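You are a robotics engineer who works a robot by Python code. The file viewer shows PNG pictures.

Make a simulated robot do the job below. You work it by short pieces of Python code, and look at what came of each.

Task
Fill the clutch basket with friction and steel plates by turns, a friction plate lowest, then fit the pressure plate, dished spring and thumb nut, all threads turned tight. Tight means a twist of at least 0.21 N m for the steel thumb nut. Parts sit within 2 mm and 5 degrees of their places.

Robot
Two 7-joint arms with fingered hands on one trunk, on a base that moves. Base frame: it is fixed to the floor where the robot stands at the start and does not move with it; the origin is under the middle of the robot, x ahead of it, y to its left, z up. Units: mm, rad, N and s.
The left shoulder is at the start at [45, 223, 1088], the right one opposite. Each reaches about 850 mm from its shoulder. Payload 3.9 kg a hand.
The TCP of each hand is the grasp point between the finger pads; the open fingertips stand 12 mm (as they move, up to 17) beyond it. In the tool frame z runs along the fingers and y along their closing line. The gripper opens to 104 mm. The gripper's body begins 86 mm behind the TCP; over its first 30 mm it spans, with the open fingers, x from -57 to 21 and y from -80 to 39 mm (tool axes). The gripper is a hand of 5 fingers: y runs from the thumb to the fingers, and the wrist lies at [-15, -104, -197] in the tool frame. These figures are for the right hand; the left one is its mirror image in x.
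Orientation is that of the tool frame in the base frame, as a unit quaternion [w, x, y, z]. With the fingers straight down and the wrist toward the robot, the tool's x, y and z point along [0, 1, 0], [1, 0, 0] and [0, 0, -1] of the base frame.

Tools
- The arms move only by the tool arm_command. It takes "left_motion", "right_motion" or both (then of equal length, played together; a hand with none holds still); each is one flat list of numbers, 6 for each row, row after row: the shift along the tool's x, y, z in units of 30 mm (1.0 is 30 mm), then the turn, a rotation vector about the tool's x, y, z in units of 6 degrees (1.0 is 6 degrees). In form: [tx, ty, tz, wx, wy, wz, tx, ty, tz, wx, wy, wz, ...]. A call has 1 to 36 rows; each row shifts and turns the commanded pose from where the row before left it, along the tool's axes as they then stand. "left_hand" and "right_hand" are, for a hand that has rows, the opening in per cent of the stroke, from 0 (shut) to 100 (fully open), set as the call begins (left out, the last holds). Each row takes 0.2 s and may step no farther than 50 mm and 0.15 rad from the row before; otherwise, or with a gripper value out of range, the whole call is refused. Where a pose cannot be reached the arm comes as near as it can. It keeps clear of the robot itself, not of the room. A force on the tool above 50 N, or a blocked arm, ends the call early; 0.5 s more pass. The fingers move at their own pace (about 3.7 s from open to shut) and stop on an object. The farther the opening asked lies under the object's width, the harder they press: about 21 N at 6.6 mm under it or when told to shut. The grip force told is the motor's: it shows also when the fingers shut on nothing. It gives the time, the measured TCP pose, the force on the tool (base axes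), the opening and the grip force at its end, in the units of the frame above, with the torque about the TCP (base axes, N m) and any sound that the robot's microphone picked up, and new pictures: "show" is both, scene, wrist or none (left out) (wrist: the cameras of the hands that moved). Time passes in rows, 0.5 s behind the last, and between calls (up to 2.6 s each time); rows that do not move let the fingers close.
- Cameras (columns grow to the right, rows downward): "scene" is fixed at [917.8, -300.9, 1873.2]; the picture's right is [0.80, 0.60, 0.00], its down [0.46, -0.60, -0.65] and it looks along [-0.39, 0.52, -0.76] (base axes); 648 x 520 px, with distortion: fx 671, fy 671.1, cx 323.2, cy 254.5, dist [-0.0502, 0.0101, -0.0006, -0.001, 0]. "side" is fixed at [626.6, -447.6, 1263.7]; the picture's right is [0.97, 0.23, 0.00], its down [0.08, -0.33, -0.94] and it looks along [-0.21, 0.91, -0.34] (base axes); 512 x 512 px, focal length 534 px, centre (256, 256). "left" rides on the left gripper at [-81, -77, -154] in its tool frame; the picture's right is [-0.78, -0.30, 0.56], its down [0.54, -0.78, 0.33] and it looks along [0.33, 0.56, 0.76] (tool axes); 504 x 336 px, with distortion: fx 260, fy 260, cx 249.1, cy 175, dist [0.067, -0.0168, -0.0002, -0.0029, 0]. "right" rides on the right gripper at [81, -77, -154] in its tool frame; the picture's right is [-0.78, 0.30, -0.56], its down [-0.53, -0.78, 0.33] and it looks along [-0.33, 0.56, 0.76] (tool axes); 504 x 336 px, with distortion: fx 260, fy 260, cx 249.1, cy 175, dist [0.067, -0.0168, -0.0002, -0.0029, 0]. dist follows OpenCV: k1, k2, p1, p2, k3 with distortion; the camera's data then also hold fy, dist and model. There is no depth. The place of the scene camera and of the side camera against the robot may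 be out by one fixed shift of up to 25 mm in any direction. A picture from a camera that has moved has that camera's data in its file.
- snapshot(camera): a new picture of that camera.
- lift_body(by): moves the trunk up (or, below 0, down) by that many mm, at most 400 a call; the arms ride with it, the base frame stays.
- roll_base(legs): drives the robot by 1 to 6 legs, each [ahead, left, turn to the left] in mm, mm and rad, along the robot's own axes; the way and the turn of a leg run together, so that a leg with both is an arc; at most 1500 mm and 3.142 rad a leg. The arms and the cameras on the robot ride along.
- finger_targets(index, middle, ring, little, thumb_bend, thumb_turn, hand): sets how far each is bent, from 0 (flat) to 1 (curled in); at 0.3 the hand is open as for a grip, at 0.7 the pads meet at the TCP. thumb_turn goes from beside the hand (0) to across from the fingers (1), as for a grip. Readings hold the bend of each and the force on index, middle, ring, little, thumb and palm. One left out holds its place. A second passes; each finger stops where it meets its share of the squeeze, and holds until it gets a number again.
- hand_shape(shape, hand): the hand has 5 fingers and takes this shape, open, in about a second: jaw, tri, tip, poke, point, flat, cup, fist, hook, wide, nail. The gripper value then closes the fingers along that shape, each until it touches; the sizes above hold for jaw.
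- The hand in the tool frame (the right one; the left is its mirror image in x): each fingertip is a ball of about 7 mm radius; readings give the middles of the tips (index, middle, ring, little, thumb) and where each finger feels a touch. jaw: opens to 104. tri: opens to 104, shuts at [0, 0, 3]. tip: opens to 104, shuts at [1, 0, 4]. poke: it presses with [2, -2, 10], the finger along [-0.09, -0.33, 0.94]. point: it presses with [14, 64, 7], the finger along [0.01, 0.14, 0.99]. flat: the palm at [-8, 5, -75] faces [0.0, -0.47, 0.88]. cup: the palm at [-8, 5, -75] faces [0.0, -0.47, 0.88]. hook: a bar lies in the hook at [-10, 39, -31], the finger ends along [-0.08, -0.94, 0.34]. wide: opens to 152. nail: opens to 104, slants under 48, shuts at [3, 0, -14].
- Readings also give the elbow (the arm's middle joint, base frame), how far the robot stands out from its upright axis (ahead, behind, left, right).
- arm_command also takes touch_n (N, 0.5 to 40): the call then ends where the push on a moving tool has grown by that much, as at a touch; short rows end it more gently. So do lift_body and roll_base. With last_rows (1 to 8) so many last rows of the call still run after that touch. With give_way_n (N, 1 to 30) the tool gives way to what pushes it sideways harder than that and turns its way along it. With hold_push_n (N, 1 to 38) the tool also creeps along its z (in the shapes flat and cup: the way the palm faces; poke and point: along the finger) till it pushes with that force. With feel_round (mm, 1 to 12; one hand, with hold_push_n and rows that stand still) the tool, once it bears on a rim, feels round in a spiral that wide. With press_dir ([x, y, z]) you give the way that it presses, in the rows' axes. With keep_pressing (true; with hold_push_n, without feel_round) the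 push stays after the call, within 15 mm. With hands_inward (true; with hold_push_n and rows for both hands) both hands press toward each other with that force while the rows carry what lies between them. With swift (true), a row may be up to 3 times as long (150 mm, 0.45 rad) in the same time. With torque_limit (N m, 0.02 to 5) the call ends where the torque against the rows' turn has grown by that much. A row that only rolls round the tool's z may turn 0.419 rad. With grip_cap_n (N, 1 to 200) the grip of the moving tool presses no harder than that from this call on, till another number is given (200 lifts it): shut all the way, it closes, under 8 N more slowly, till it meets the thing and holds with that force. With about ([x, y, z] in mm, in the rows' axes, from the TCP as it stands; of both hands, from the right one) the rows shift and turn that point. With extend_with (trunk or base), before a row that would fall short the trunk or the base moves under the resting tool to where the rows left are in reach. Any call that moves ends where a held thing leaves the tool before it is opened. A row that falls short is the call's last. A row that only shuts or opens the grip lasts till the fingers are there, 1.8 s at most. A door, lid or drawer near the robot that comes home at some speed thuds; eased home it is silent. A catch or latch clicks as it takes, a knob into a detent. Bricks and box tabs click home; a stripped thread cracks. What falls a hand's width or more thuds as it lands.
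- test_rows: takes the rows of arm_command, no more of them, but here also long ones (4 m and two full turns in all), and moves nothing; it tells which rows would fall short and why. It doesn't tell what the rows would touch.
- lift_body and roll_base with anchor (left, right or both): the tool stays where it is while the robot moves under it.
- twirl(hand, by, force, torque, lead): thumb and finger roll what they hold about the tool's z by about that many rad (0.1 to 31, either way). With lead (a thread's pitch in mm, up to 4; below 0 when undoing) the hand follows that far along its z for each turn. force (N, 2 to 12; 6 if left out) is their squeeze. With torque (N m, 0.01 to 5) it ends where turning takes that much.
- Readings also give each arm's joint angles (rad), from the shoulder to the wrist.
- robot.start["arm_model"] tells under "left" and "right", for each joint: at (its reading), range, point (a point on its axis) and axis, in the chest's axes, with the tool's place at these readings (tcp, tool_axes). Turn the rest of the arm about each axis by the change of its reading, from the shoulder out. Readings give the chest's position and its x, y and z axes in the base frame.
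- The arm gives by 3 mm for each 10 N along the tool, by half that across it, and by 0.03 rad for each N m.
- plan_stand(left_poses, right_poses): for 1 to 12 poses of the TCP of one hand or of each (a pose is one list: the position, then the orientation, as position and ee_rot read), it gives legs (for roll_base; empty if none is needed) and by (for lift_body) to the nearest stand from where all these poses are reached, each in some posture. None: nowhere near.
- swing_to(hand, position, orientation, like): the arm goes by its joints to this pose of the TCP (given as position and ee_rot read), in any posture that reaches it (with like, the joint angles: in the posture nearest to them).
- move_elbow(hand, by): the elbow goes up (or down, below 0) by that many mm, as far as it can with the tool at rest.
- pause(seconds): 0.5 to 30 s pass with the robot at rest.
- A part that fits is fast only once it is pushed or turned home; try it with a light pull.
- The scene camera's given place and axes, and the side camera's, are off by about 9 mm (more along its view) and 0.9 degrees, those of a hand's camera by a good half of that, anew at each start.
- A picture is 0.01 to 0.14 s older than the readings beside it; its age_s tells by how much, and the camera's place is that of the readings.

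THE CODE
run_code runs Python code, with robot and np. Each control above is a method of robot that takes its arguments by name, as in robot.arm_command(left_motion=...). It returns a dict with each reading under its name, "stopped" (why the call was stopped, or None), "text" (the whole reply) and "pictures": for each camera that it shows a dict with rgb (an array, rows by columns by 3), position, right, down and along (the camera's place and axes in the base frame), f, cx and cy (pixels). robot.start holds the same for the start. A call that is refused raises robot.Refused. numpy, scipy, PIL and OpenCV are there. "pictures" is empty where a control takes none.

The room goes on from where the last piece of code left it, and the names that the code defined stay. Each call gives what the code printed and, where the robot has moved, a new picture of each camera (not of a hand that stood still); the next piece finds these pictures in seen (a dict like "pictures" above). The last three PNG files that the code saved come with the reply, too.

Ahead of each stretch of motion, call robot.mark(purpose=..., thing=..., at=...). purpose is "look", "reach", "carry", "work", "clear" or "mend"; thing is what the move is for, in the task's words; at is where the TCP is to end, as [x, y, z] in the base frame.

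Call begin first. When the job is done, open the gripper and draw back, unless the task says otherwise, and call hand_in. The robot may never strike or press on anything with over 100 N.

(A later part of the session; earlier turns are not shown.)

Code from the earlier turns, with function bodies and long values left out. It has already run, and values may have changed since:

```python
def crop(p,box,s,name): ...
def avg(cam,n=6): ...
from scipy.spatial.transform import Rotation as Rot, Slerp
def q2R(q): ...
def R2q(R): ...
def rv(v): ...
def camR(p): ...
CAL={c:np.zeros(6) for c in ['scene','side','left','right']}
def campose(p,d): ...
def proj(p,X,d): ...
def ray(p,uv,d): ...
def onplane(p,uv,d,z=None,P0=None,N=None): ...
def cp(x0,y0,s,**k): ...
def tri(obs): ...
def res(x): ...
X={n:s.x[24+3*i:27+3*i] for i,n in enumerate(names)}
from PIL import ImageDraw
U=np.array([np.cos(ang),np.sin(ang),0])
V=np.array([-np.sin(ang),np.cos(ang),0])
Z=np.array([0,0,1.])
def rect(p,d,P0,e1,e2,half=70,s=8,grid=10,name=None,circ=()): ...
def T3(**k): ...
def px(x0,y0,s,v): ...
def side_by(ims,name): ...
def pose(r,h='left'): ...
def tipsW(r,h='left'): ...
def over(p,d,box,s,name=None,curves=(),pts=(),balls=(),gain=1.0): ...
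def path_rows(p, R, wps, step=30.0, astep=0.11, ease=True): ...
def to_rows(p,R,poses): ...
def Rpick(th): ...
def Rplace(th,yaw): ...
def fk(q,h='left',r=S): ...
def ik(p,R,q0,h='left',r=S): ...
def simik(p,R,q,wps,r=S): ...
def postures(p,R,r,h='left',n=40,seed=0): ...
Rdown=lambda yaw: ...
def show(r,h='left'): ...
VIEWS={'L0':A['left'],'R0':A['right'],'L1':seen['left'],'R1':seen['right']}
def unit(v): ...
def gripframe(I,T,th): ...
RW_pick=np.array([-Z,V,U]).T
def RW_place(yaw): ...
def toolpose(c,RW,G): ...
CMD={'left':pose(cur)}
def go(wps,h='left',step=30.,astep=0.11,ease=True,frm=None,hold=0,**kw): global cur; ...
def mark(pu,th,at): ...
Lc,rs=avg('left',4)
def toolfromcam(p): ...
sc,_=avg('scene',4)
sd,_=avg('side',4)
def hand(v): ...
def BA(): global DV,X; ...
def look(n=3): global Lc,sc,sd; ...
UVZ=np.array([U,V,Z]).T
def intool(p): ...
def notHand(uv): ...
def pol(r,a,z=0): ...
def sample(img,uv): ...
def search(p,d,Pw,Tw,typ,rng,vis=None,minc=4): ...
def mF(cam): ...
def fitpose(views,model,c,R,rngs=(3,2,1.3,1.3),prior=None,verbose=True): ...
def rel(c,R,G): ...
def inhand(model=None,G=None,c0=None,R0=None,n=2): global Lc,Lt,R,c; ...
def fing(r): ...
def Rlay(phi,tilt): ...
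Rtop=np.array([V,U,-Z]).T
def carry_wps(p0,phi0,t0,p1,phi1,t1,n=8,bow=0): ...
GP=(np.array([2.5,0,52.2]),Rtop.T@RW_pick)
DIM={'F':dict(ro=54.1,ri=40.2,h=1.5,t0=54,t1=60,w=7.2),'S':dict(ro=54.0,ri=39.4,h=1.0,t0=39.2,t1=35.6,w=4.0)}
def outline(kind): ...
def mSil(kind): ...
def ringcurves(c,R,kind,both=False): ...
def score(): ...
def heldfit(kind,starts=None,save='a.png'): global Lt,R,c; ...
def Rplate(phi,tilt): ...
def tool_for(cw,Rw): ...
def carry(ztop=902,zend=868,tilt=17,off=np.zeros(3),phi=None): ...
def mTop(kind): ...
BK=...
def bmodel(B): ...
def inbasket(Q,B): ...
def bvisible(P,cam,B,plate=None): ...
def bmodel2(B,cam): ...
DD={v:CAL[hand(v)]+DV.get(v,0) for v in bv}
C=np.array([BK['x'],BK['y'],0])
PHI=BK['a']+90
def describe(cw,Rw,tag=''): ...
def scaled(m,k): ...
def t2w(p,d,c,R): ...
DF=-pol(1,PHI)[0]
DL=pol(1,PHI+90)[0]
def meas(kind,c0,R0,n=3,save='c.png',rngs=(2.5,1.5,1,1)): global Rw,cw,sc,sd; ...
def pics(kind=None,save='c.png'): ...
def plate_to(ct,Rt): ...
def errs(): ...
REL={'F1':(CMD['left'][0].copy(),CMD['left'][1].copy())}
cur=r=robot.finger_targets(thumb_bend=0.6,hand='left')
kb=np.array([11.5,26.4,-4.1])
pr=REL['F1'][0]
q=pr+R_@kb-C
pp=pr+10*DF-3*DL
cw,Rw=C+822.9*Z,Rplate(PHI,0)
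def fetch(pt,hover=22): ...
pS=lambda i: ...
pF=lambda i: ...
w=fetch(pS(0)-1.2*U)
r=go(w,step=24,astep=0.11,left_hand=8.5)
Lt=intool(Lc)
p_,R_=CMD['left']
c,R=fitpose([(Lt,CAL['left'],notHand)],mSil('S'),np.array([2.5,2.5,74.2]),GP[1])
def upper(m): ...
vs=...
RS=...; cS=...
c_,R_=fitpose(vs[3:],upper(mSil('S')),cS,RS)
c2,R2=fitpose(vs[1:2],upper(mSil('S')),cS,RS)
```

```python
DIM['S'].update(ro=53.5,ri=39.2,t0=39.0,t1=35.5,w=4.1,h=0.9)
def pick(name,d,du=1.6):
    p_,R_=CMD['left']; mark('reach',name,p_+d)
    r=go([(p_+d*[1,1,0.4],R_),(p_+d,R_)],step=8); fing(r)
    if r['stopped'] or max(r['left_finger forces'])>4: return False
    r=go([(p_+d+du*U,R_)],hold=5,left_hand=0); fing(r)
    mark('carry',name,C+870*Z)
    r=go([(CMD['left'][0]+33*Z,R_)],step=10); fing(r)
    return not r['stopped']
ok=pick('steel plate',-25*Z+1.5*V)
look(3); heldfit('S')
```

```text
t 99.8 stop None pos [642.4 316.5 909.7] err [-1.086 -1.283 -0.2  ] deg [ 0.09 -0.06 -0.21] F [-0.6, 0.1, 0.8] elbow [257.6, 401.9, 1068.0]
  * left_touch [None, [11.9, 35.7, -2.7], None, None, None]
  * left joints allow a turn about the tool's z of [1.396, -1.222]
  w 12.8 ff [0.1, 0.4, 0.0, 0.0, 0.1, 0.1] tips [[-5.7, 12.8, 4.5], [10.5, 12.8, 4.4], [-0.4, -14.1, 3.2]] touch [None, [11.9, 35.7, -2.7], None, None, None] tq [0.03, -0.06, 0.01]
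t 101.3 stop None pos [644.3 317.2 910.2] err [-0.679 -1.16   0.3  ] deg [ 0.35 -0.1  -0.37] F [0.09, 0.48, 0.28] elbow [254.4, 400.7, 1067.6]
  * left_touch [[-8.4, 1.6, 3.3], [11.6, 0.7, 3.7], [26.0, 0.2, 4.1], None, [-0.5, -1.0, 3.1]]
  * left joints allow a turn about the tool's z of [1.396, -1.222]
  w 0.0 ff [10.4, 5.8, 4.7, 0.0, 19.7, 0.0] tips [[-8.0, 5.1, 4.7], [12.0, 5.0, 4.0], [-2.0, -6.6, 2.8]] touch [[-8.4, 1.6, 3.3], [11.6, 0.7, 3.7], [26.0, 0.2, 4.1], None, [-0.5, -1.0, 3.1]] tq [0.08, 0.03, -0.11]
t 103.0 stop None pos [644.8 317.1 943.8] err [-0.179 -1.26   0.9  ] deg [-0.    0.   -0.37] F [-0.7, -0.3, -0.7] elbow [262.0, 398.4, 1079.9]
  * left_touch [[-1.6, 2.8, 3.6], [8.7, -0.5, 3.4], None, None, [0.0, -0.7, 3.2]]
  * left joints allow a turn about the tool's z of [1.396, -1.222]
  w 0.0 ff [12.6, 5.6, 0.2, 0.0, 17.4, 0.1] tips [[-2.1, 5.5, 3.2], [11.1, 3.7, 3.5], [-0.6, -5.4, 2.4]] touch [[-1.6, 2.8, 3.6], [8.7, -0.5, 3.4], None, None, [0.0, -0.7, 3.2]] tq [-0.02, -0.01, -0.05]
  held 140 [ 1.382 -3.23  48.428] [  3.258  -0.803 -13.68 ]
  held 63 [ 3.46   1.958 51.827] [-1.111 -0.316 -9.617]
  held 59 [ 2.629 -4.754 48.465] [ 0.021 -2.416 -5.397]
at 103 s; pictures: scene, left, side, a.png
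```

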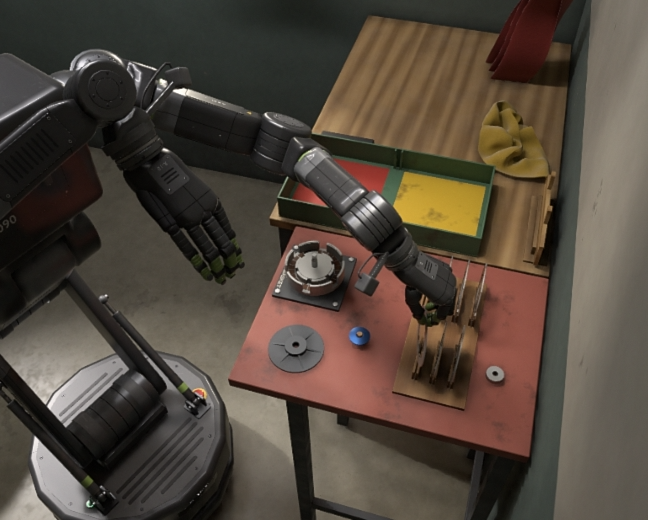

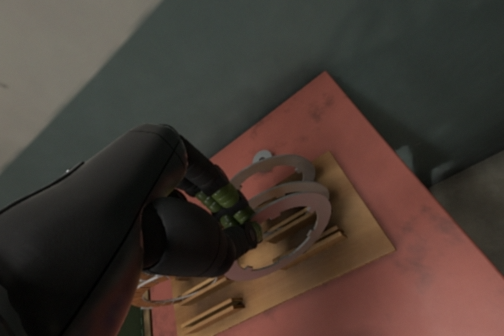

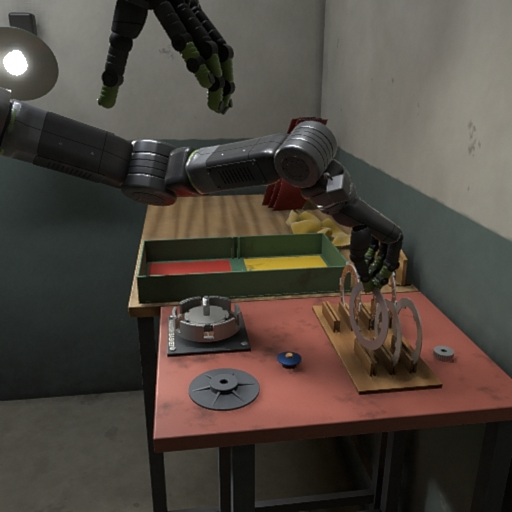

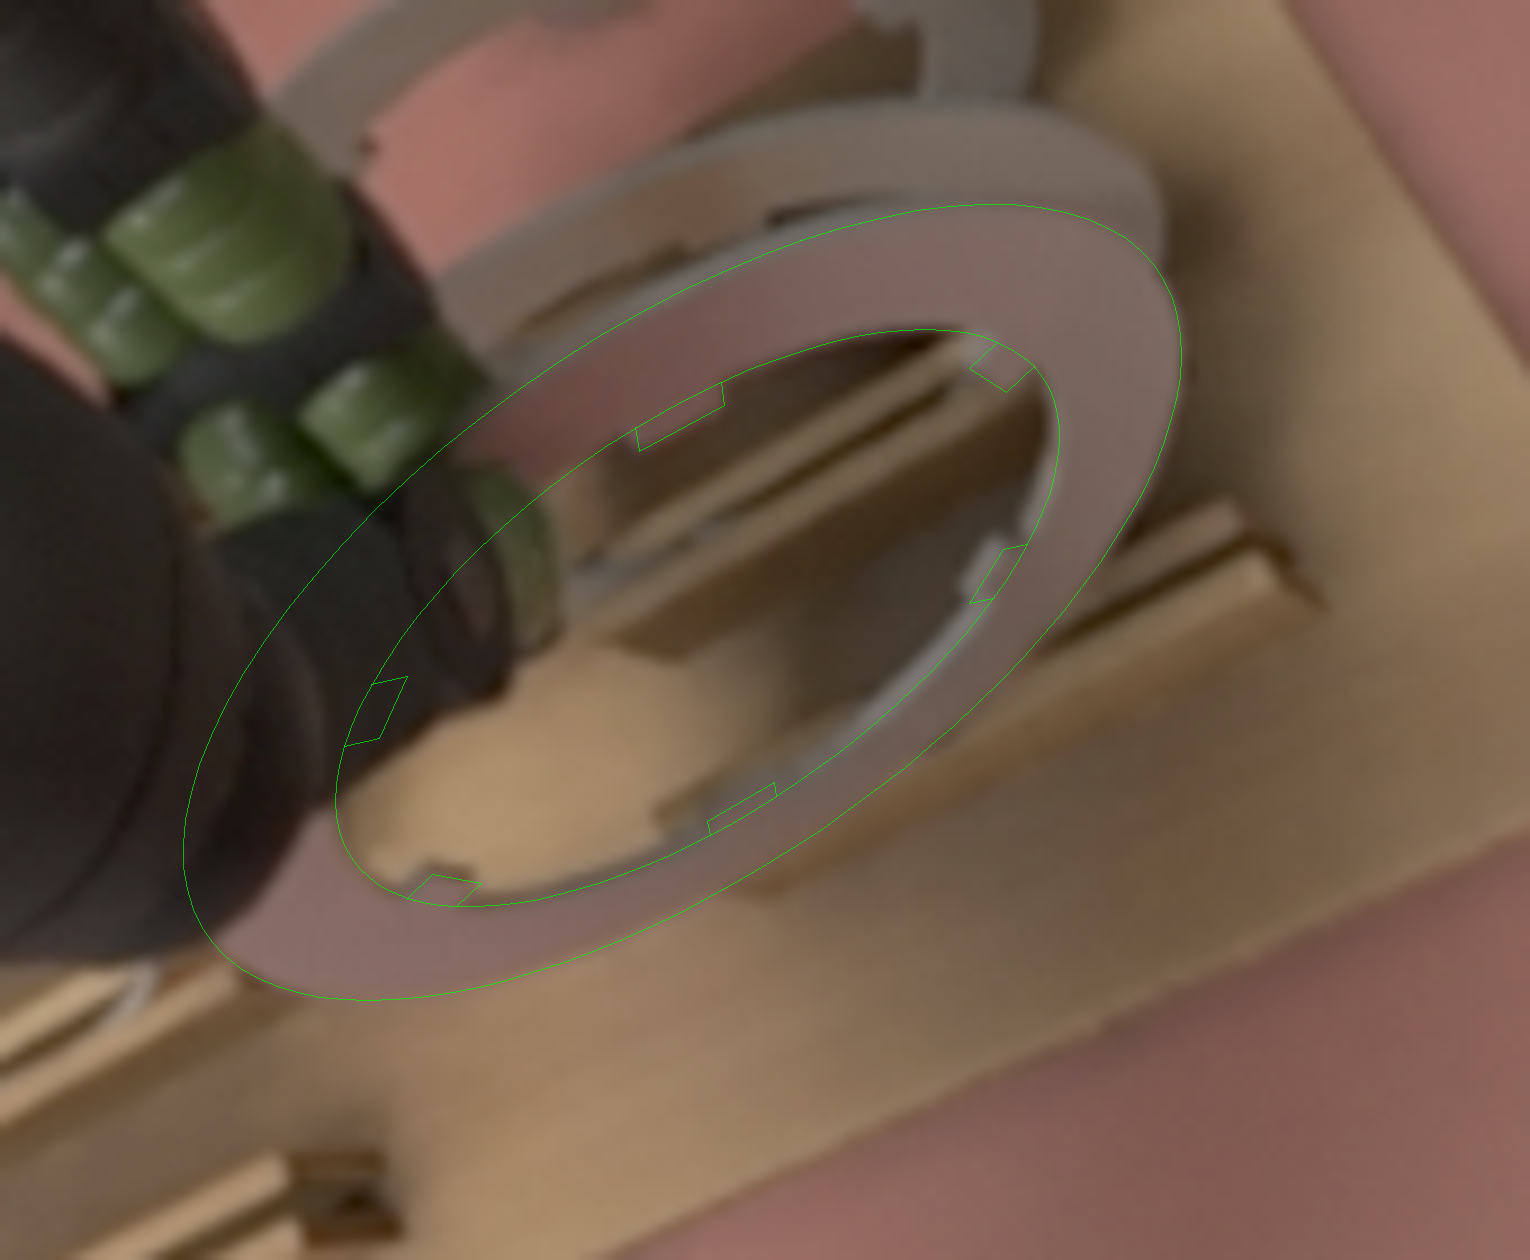

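```python
w=carry(ztop=906,zend=876,tilt=16,off=1.2*DL)
print(robot.test_rows(left_motion=to_rows(*CMD['left'],w))['text'].split('\n')[0])
mark('carry','steel plate',w[-1][0])
r=go(w,step=18,astep=0.09); fing(r)
Lc,_=avg('left',3); Lt=intool(Lc)
def heldtop(kind):
    global c,R,Lt,Lc
    Lc,_=avg('left',3); Lt=intool(Lc); best=[]; g=np.array([0,0.5,3.5])
    for ax in (0,-2.5,-5,-8):
        for ay in (-2,0,2):
            Q=rv(np.radians([ax,ay,0])); c_,R_=fitpose([(Lt,CAL['left'],notHand)],mTop(kind),g+Q@(c-g),Q@R,verbose=False); fitpose.c,fitpose.R=c_,R_; best.append((score(),c_,R_))
    best.sort(key=lambda b:-b[0]); c,R=best[0][1:]; print('  held',[b[0] for b in best[:3]],c,np.degrees(Rot.from_matrix(R@GP[1].T).as_rotvec()))
    over(Lt,CAL['left'],(200,170,370,310),8,'a.png',curves=ringcurves(c,R,kind))
heldtop('S')
c_,R_=t2w(Lc,DD['L4'],c,R); describe(c_,R_,'hand'); meas('S',c_,R_)
```

```text
every row is in reach
t 107.7 stop None pos [371.8 409.1 888.5] err [-1.693 -1.173 -0.866] deg [0.19 0.2  0.27] F [0.5, 0.6, 0.0] elbow [59.6, 518.6, 1068.7]
  * left_touch [[-5.6, 1.4, 4.0], [10.9, 0.1, 3.2], [25.2, -2.0, 5.0], None, [-0.3, -0.3, 2.7]]
  * left joints allow a turn about the tool's z of [2.094, -1.047]
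  w 0.0 ff [12.5, 4.5, 2.3, 0.1, 17.7, 0.0] tips [[-5.9, 5.3, 3.9], [11.3, 4.9, 4.1], [-0.6, -5.4, 2.4]] touch [[-5.6, 1.4, 4.0], [10.9, 0.1, 3.2], [25.2, -2.0, 5.0], None, [-0.3, -0.3, 2.7]] tq [0.01, 0.01, 0.02]
  held [np.int64(90), np.int64(78), np.int64(67)] [-1.031 -2.444 50.806] [ 4.999 -3.219 -9.885]
hand far 2.64 lat -0.30 z 873.14 tilt 14.30 roll 4.10 yaw 1.49
  fixed 414 far 1.81 lat -0.67 z 873.30 tilt 14.27 roll 5.23 yaw 2.24
at 108 s; pictures: scene, left, side, a.png, c.png
```

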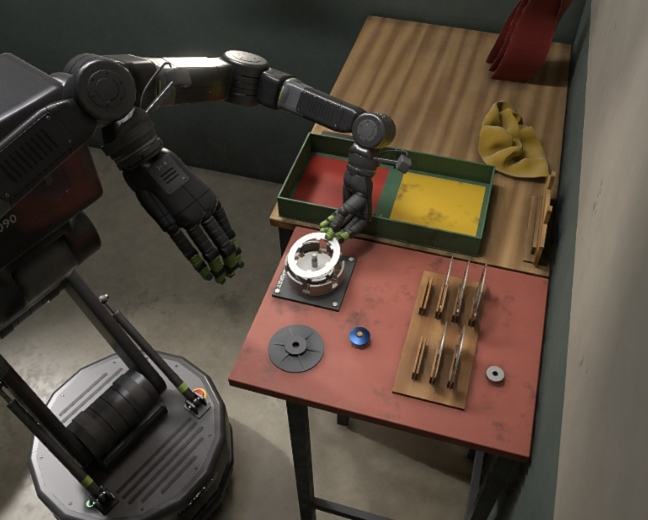

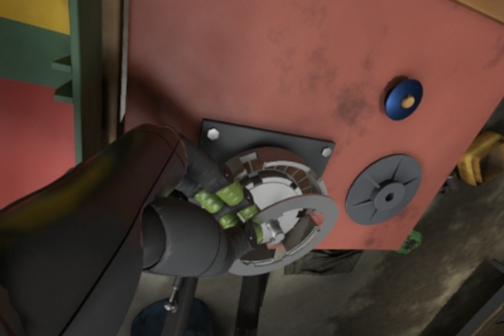

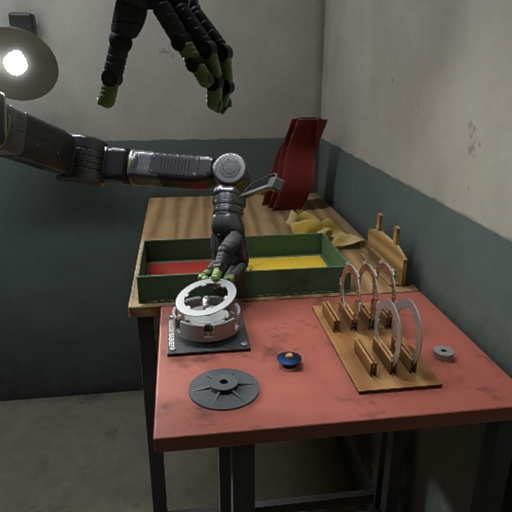

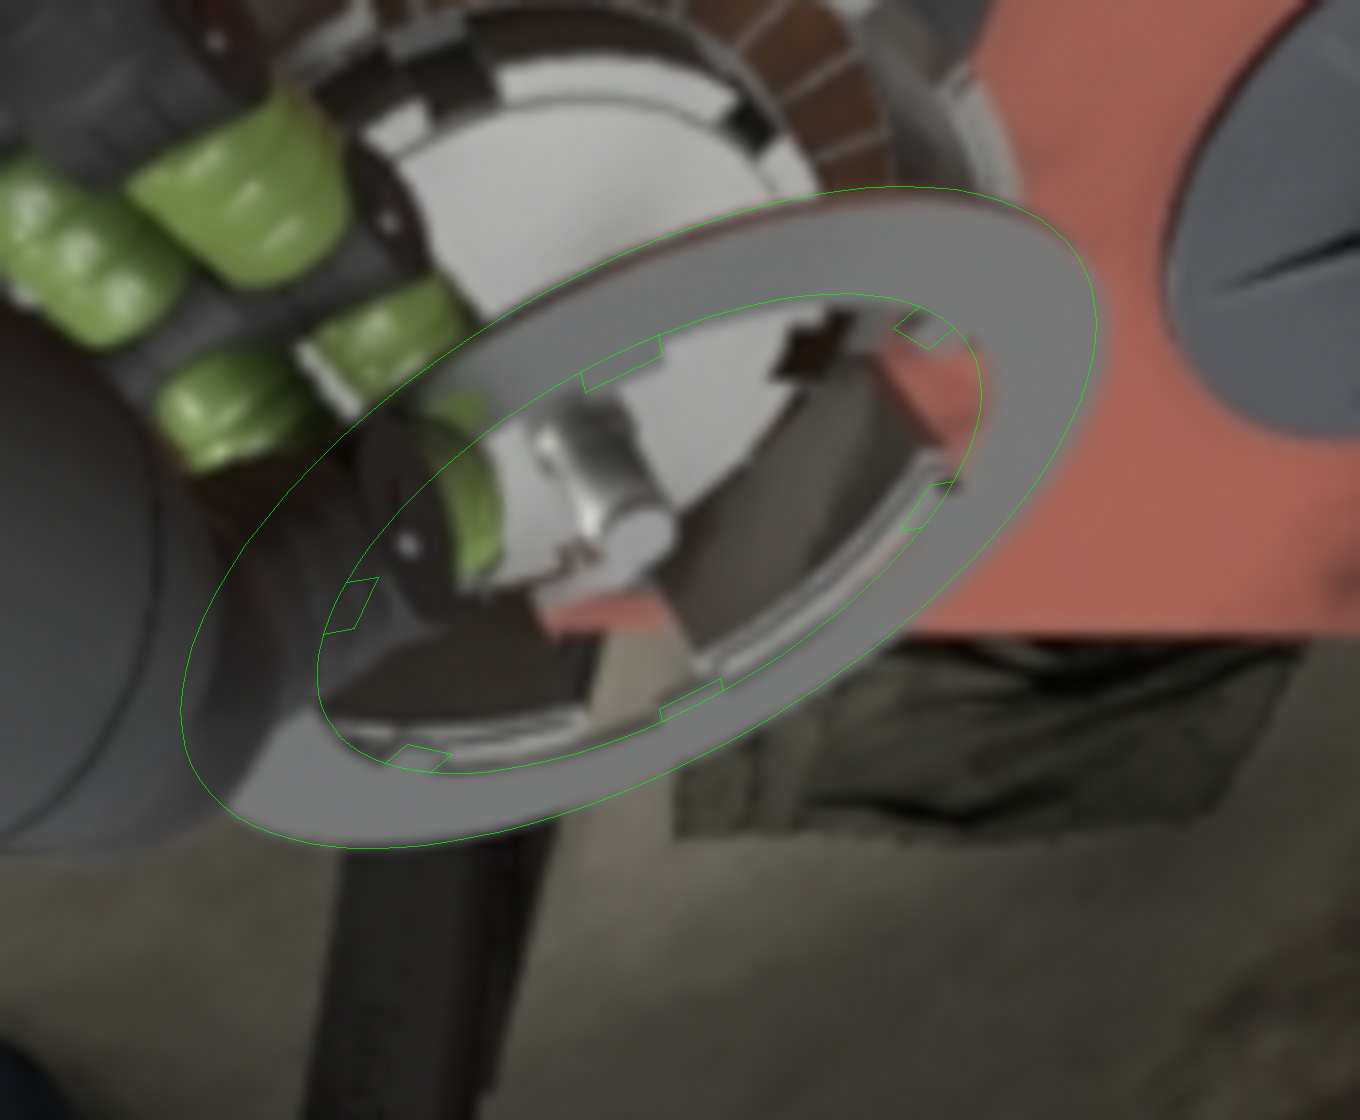

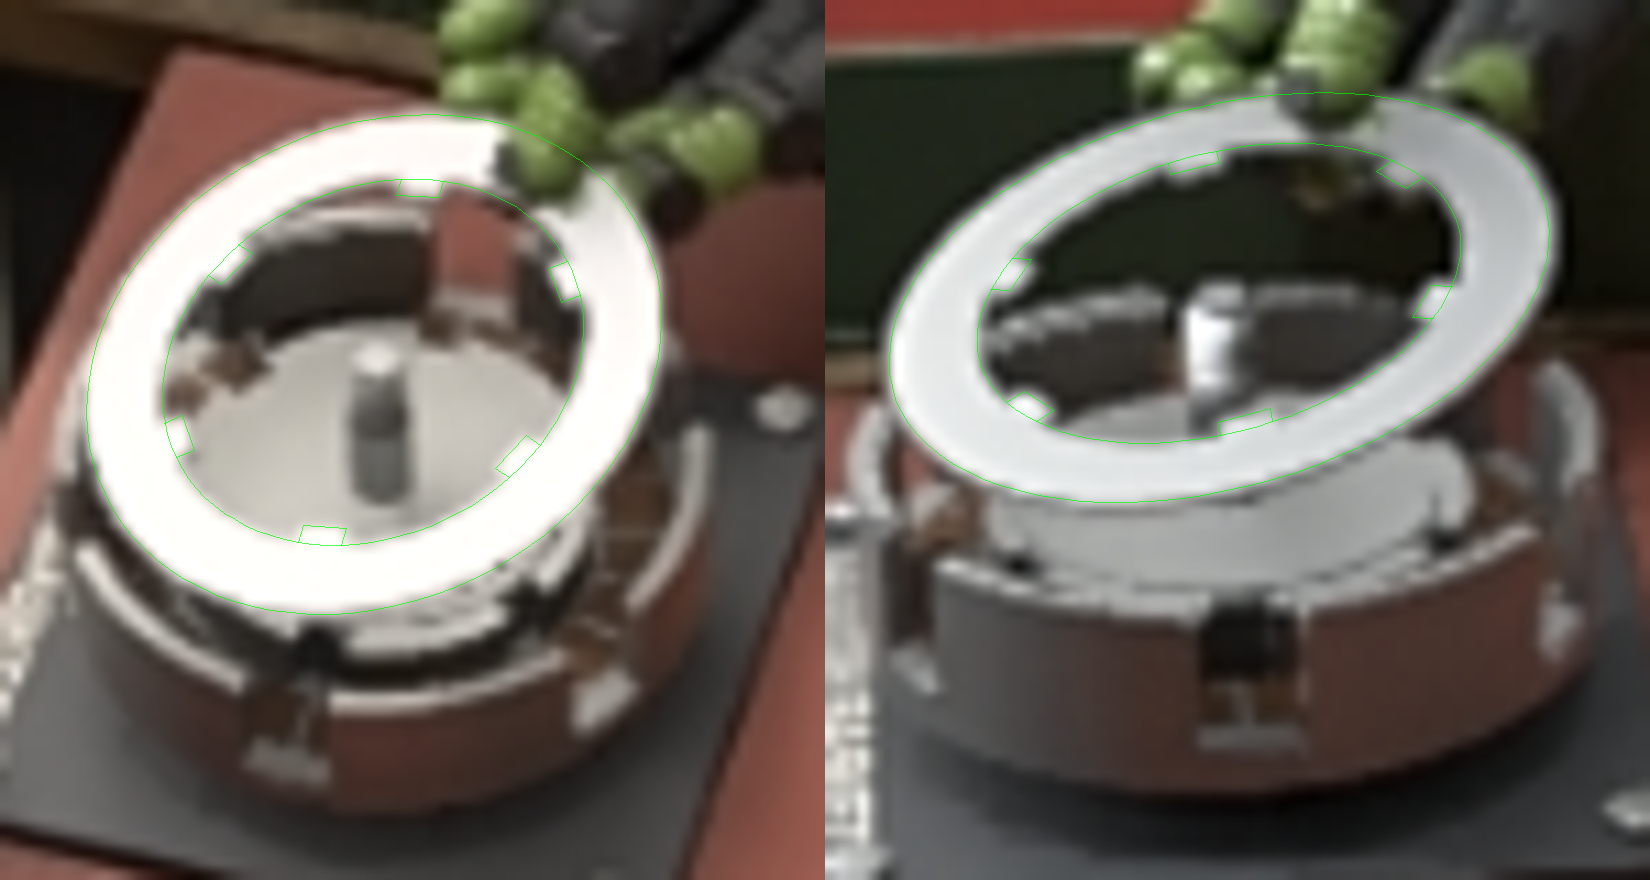

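```python
def teeth(cw,Rw,views=None,rr=37.0,h=-0.9,rin=42):
    out=[]
    for p,d in views or ((sc,DD['scene']),(sd,DD['side'])):
        row=[]
        for k in range(6):
            a=30+60*k+np.arange(-14,14.01,.2); I=sample(p['f64'],proj(p,cw+pol(rr,a,h)@Rw.T,d)).mean(1); g=np.gradient(I); m=len(a)//2
            i=np.argmax(g[15:m-10])+15; j=np.argmin(g[m+10:-15])+m+10
            row.append(((a[i]+a[j])/2-30-60*k,a[j]-a[i],min(g[i],-g[j])))
        out.append(row)
    o=np.array(out); ok=(o[...,2]>1.0)&(abs(o[...,1]-13.2)<2.5)
    print('  teeth',np.where(ok,o[...,0],np.nan).round(1).tolist(),'w',np.median(o[...,1]).round(1)); return np.average(o[...,0][ok],weights=o[...,2][ok]**2)
dy=teeth(cw,Rw); print(dy)
Rw=Rw@rv([0,0,np.radians(dy)]); describe(cw,Rw)
A0=[(VIEWS[v],DD[v]) for v in ('L0','scene')]
ims=[rect(p,d,C+BK['zh']*Z,pol(1,BK['a'])[0],pol(1,BK['a']+90)[0],46,9,grid=0) for p,d in A0]
for im in ims:
    dr=ImageDraw.Draw(im)
    for k in range(6):
        e=pol(1,60*k)[0];t=pol(1,60*k+90)[0]
        dr.line([((q[0]+46)*9,(46-q[1])*9) for q in (39*e-4.7*t,34*e-4.7*t,34*e+4.7*t,39*e+4.7*t)],fill=(0,255,0))
side_by(ims,'b.png')
ct,Rt=C+2.5*DF+869*Z,Rplate(PHI,22)
w=plate_to(ct,Rt); mark('carry','steel plate',w[0]-15*Z)
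r=go([w],step=3,astep=0.04,hold=2); meas('S',ct,Rt); print(teeth(cw,Rw))
```

```text
teeth [[0.7, -0.4, 0.1, -0.0, 0.2, 0.5], [-0.1, -1.5, 0.2, 0.5, -0.8, -0.4]] w 13.7
-0.2070245634684311
 far 1.81 lat -0.67 z 873.30 tilt 14.27 roll 5.23 yaw 2.45
t 109.7 stop None pos [375.  407.7 891.9] err [-0.352  1.118  0.623] deg [ 0.02 -0.18  0.18] F [0.09, -0.01, -0.31] elbow [72.7, 522.3, 1077.3]
  * left_touch [[-6.3, 1.6, 3.2], [10.7, -0.1, 2.2], [26.5, -3.2, 5.0], None, [-0.3, -0.6, 2.9]]
  * left joints allow a turn about the tool's z of [2.269, -1.047]
  fixed 400 far 1.90 lat 0.61 z 869.09 tilt 23.24 roll -0.51 yaw -1.37
  teeth [[0.1, -0.1, 0.2, -0.3, -0.3, 0.6], [0.3, -0.5, -0.0, 0.8, -1.1, 0.5]] w 13.5
-0.07218236866396124
at 110 s; pictures: scene, left, side, b.png, c.png
```

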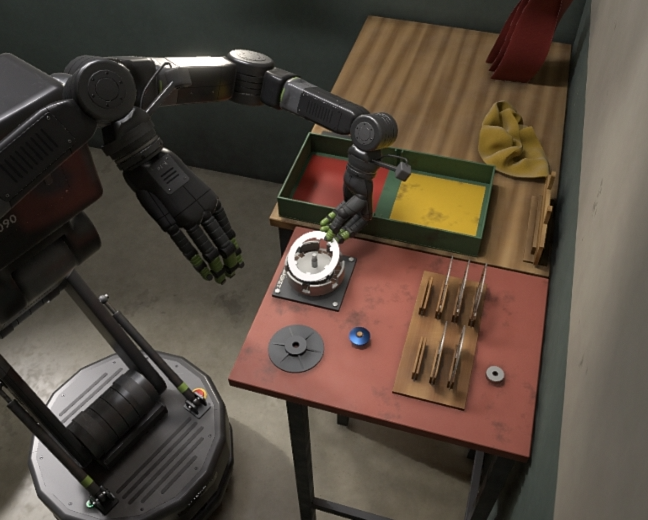

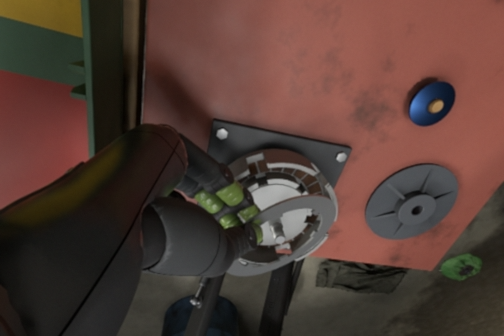

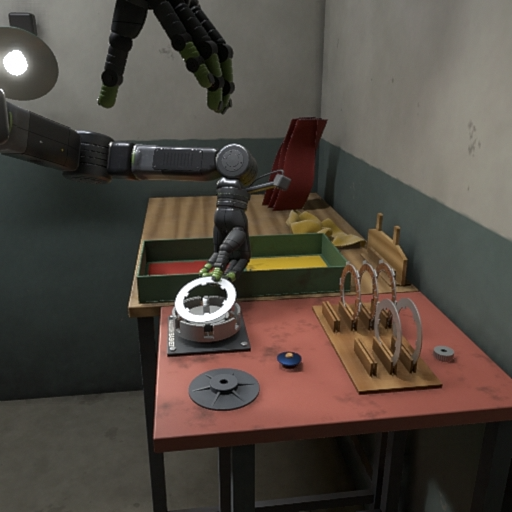

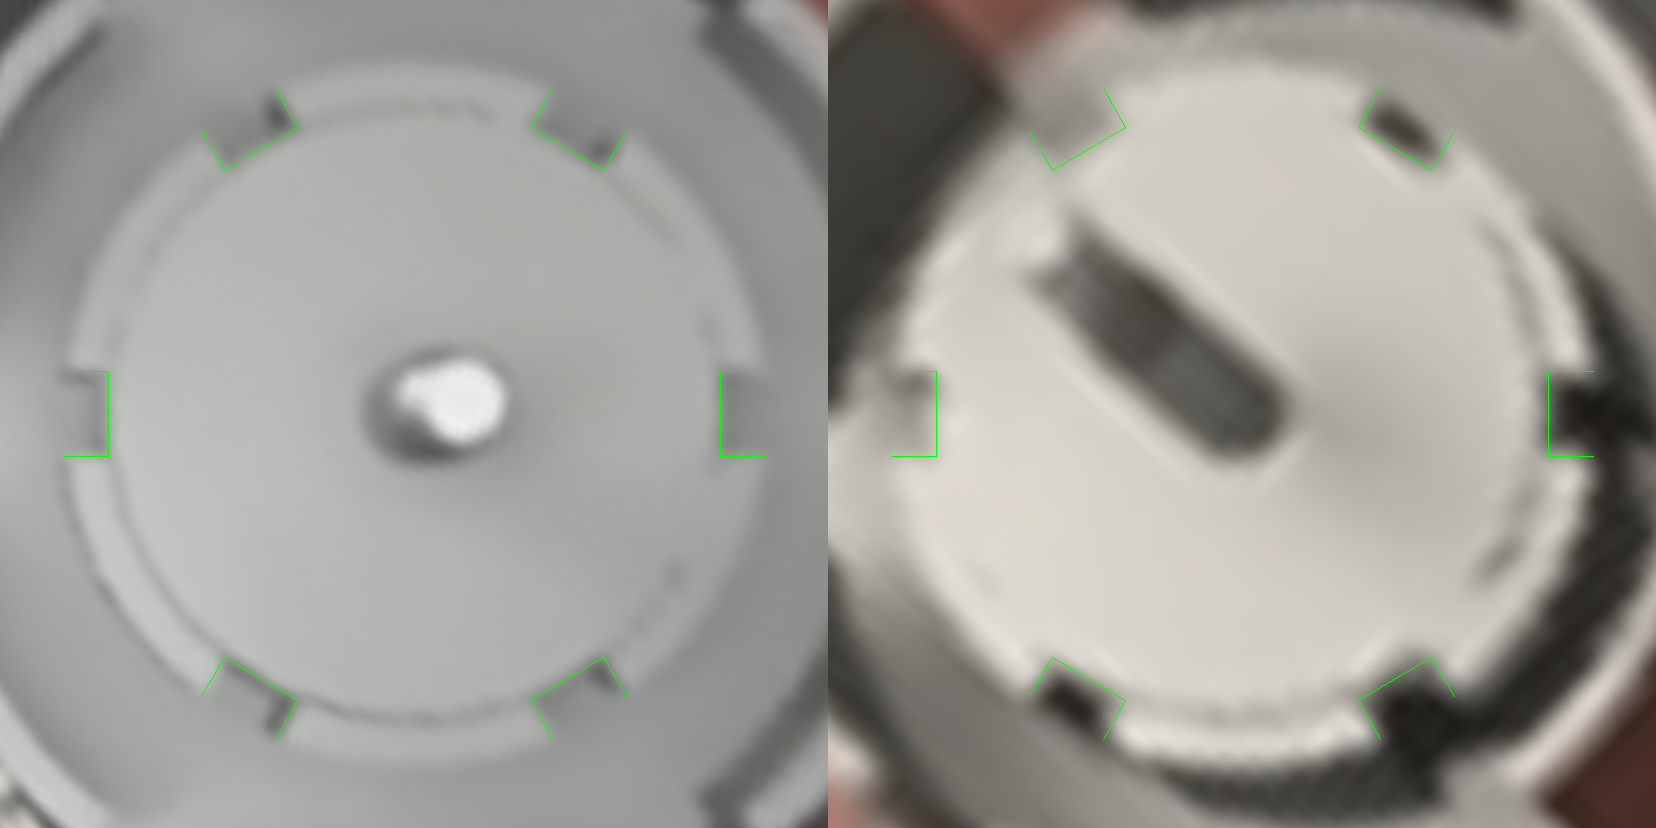

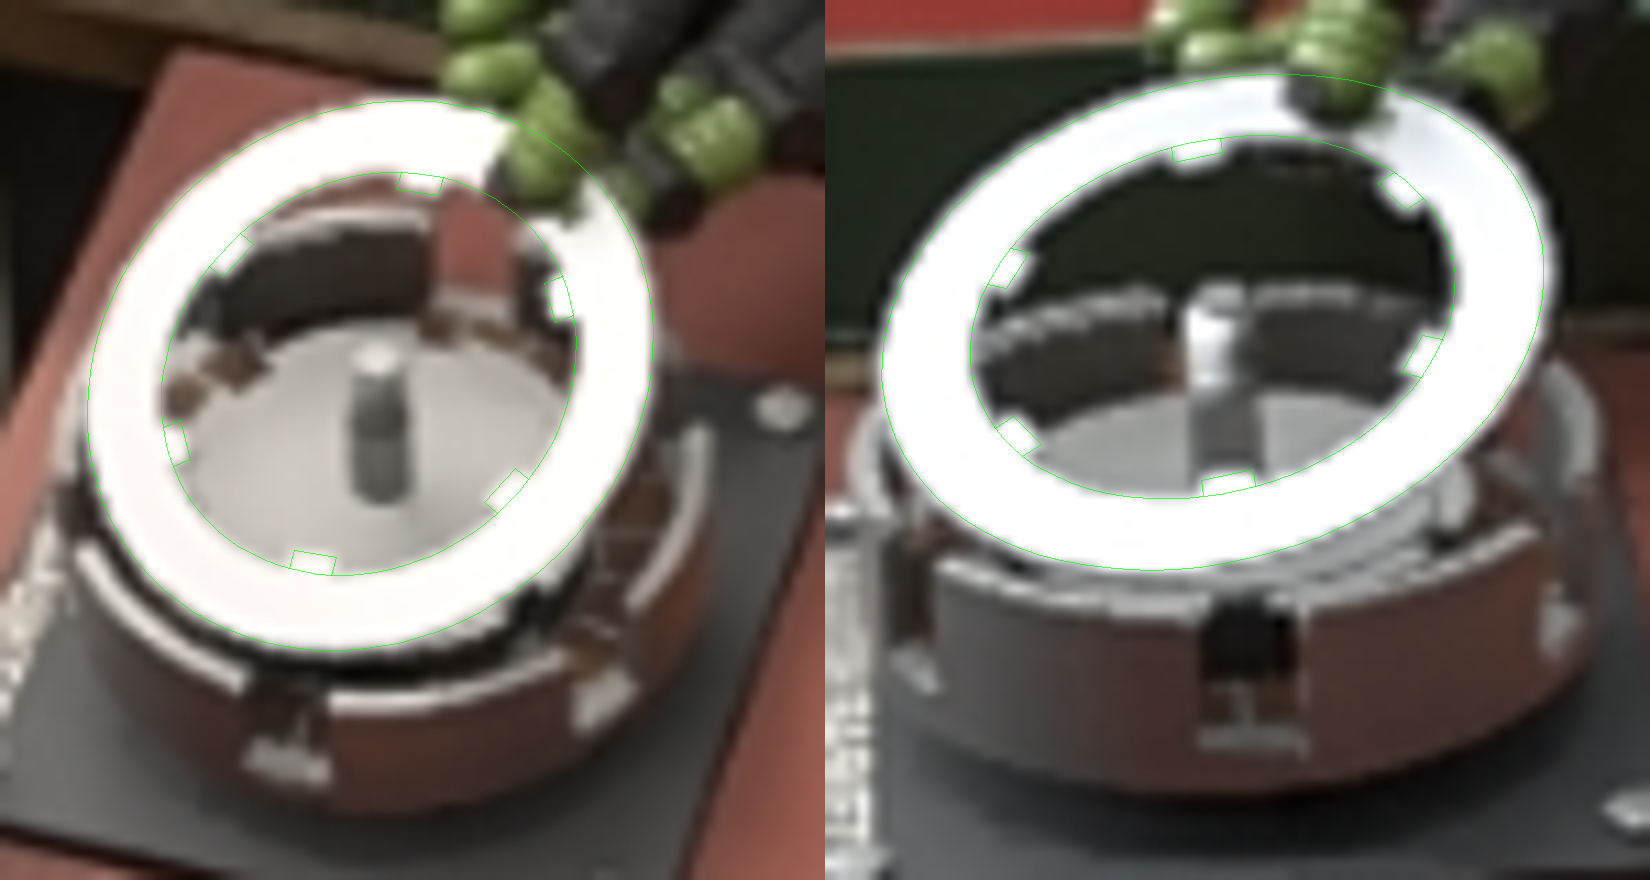

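```python
print(BK, GP, DD, CAL, X, CMD, REL)
look(3); meas('S',cw,Rw)
from PIL import Image
Image.fromarray(sc['rgb']).save('s.png'); Image.fromarray(sd['rgb']).save('d.png')
```

```text
{'x': 365.04269342697796, 'y': 364.41323024698494, 'a': -8.90179617252121, 'zr': 846.116419889775, 'ro': 60.029418619260106, 'ri': 55.373222593638005, 'w': 7.89154581134161, 'zf': 821.410015901457, 'rh': 39.05893830893801, 'zh': 836.6154609946421, 'wh': 4.617757661923364, 'zs': 872.4, 'zb': 805.2268562325255, 'hb': 70.48221561858887, 'ab': 21.142611586257292, 'zt': np.float64(797.8400577157337)} (array([ 2.5,  0. , 52.2]), array([[0., 1., 0.],
       [0., 0., 1.],
       [1., 0., 0.]])) {'scene': array([ 6.461, -3.457, -2.536, -0.002, -0.021,  0.001]), 'side': array([16.003, -1.428, -2.224, -0.006,  0.001, -0.005]), 'L0': array([ 0.228, -0.028,  1.786,  0.001,  0.015, -0.001]), 'L4': array([-1.983, -0.521,  1.618,  0.005,  0.016,  0.004])} {'scene': array([ 6.462, -3.333, -1.404, -0.002, -0.021,  0.002]), 'side': array([15.841, -1.402, -0.766, -0.005,  0.001, -0.003]), 'left': array([-1.078, -0.681,  1.112,  0.   ,  0.014, -0.   ]), 'right': array([-2.851, -0.098,  1.053,  0.   ,  0.003,  0.001])} {'B1': array([330.558, 286.264, 810.122]), 'B2': array([443.025, 329.563, 810.24 ]), 'B3': array([399.683, 442.617, 810.167]), 'B4': array([286.527, 398.542, 810.025]), 'D1': array([653.702, 813.637, 919.286]), 'D2': array([691.887, 714.205, 919.968]), 'G1': array([603.355, 614.475, 856.434]), 'G3': array([519.731, 828.114, 857.654]), 'I2': array([511.807, 500.803, 886.255]), 'LI0': array([ 440.517,  431.239, 1068.589]), 'LT0': array([ 323.588,  438.268, 1069.118]), 'PP': array([442.148, 208.499, 812.444]), 'R1': array([640.119, 239.626, 806.463]), 'R2': array([761.38 , 286.898, 806.472]), 'R4':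 array([535.687, 509.29 , 806.46 ]), 'RT0': array([ 373.955,   58.191, 1114.919]), 'Rd': array([303.213, 727.83 , 802.748]), 'T1': array([383.545,  82.108, 797.84 ]), 'T2': array([892.771, 278.411, 797.686]), 'T2_': array([562.627, 370.033, 885.368]), 'T3': array([749.295, 650.709, 797.827]), 'T4': array([239.824, 453.539, 797.822]), 'W1': array([558.607, 483.926, 806.673]), 'W2': array([557.815, 483.135, 829.88 ]), 'W3': array([586.779, 409.672, 829.861]), 'Y1': array([336.318, 741.239, 802.807]), 'Y2': array([514.309, 812.322, 802.802]), 'nut': array([770.707, 378.059, 813.332]), 'peg': array([525.656, 297.54 , 818.472]), 'stud': array([365.209, 364.063, 873.091]), 'ta': array([569.723, 477.178, 914.575]), 'tb': array([591.415, 421.907, 914.034]), 'tc': array([556.279, 502.79 , 863.885]), 'td': array([660.143, 512.99 , 913.969]), 'te': array([682.477, 457.035, 914.247])} {'left': (array([375.352, 406.582, 891.277]), array([[-0.954,  0.218, -0.206],
       [ 0.281,  0.41 , -0.868],
       [-0.105, -0.886, -0.452]]))} {'F1': (array([376.191, 407.772, 875.748]), array([[-0.962,  0.214, -0.17 ],
       [ 0.237,  0.34 , -0.91 ],
       [-0.137, -0.916, -0.378]]))}
  fixed 401 far 1.90 lat 0.60 z 869.09 tilt 23.24 roll -0.51 yaw -1.39
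at 110 s; pictures: c.png, s.png, d.png
```

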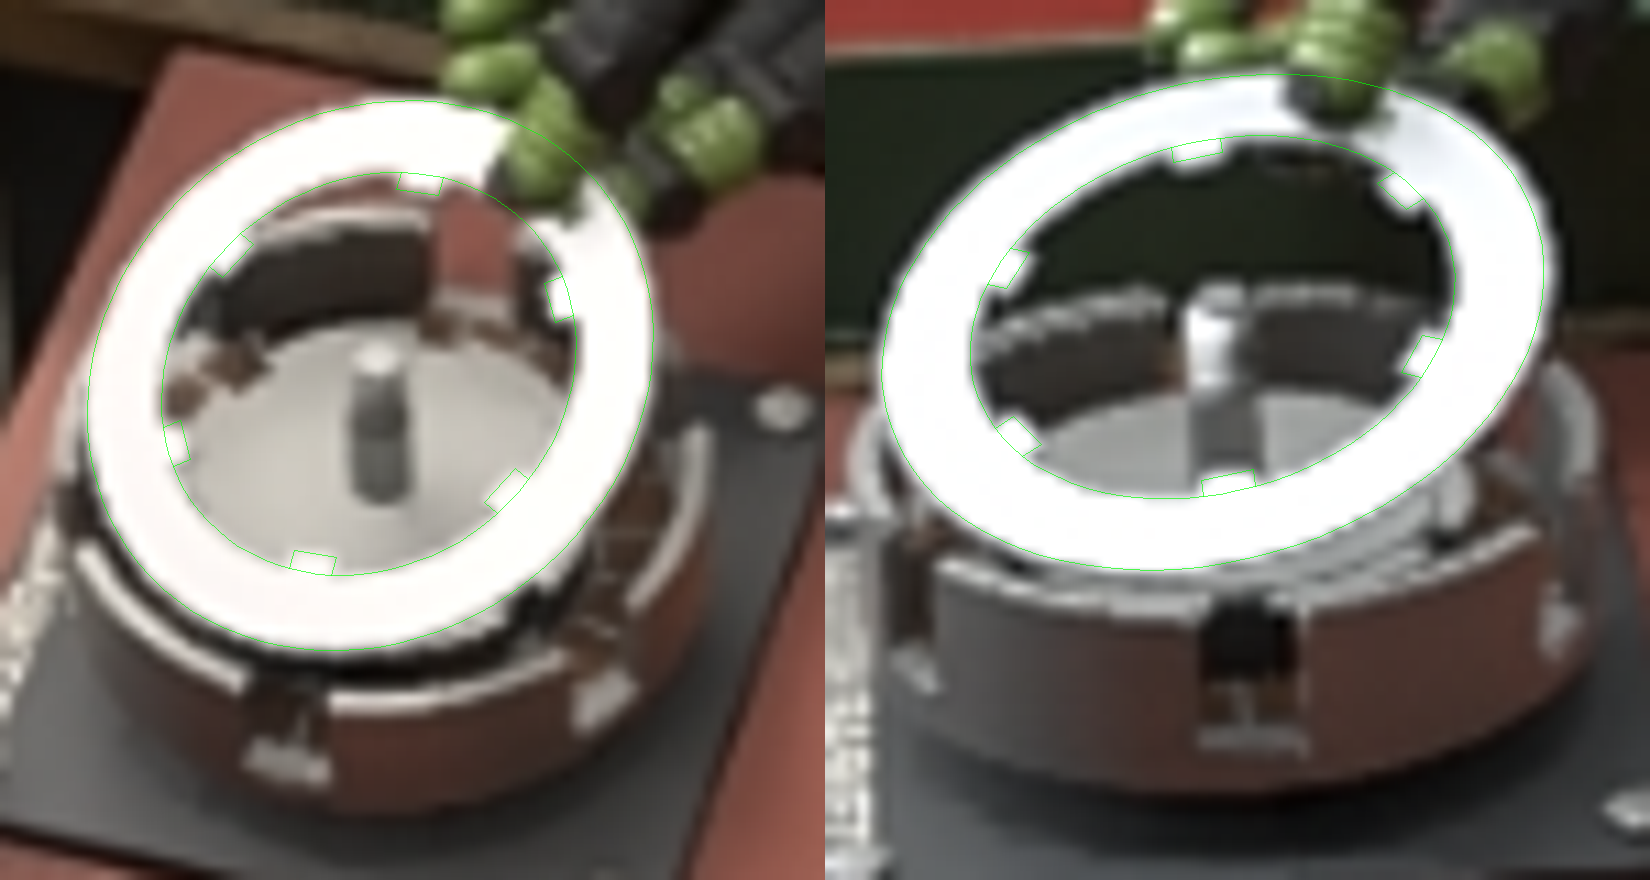

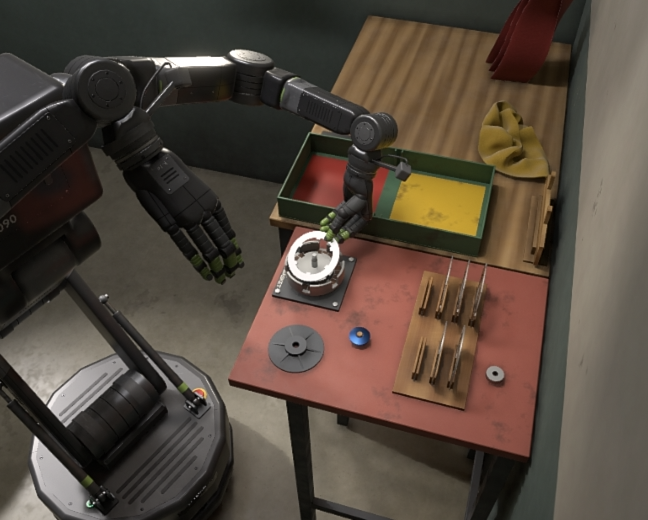

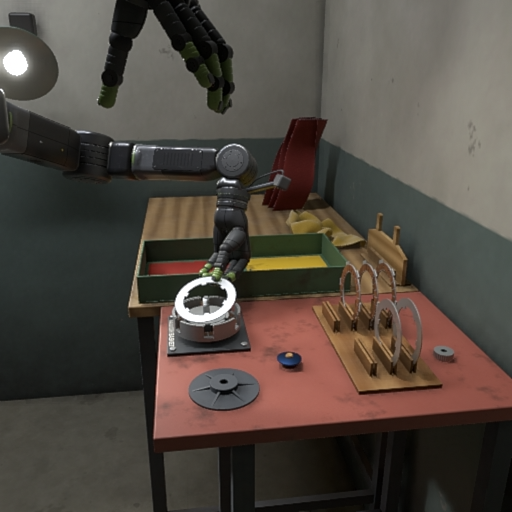

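```python
w1=plate_to(C+3*DF+860*Z,Rplate(PHI,26)); w2=plate_to(C+3.2*DF+853.5*Z,Rplate(PHI,26))
mark('carry','steel plate',w2[0])
r=go([w1,w2],step=5,astep=0.03,touch_n=3); fing(r)
meas('S',C+3.2*DF+853.5*Z,Rplate(PHI,26)); print(teeth(cw,Rw))
```

```text
t 111.2 stop None pos [373.1 405.8 879.2] err [-1.165  1.43   1.295] deg [ 0.23 -0.21 -0.25] F [0.2, -0.4, -0.4] elbow [65.0, 521.4, 1079.7]
  * left_touch [[-6.2, 2.3, 3.8], [9.6, -0.4, 2.7], [26.2, -3.1, 5.3], None, [-0.4, -1.4, 3.2]]
  * left joints allow a turn about the tool's z of [2.269, -1.222]
  w 0.0 ff [12.2, 4.4, 2.0, 0.1, 18.0, 0.1] tips [[-5.9, 5.3, 3.9], [11.3, 4.9, 4.1], [0.7, -5.2, 3.2]] touch [[-6.2, 2.3, 3.8], [9.6, -0.4, 2.7], [26.2, -3.1, 5.3], None, [-0.4, -1.4, 3.2]] tq [0.02, 0.01, 0.0]
  fixed 371 far 2.91 lat 0.07 z 854.27 tilt 25.84 roll 0.08 yaw -0.57
  teeth [[0.2, 0.2, 0.4, -0.6, 0.1, 0.7], [-0.3, -1.3, -0.1, nan, -0.7, -0.3]] w 13.7
-0.3468185986806809
at 111 s; pictures: scene, left, side, c.png
```

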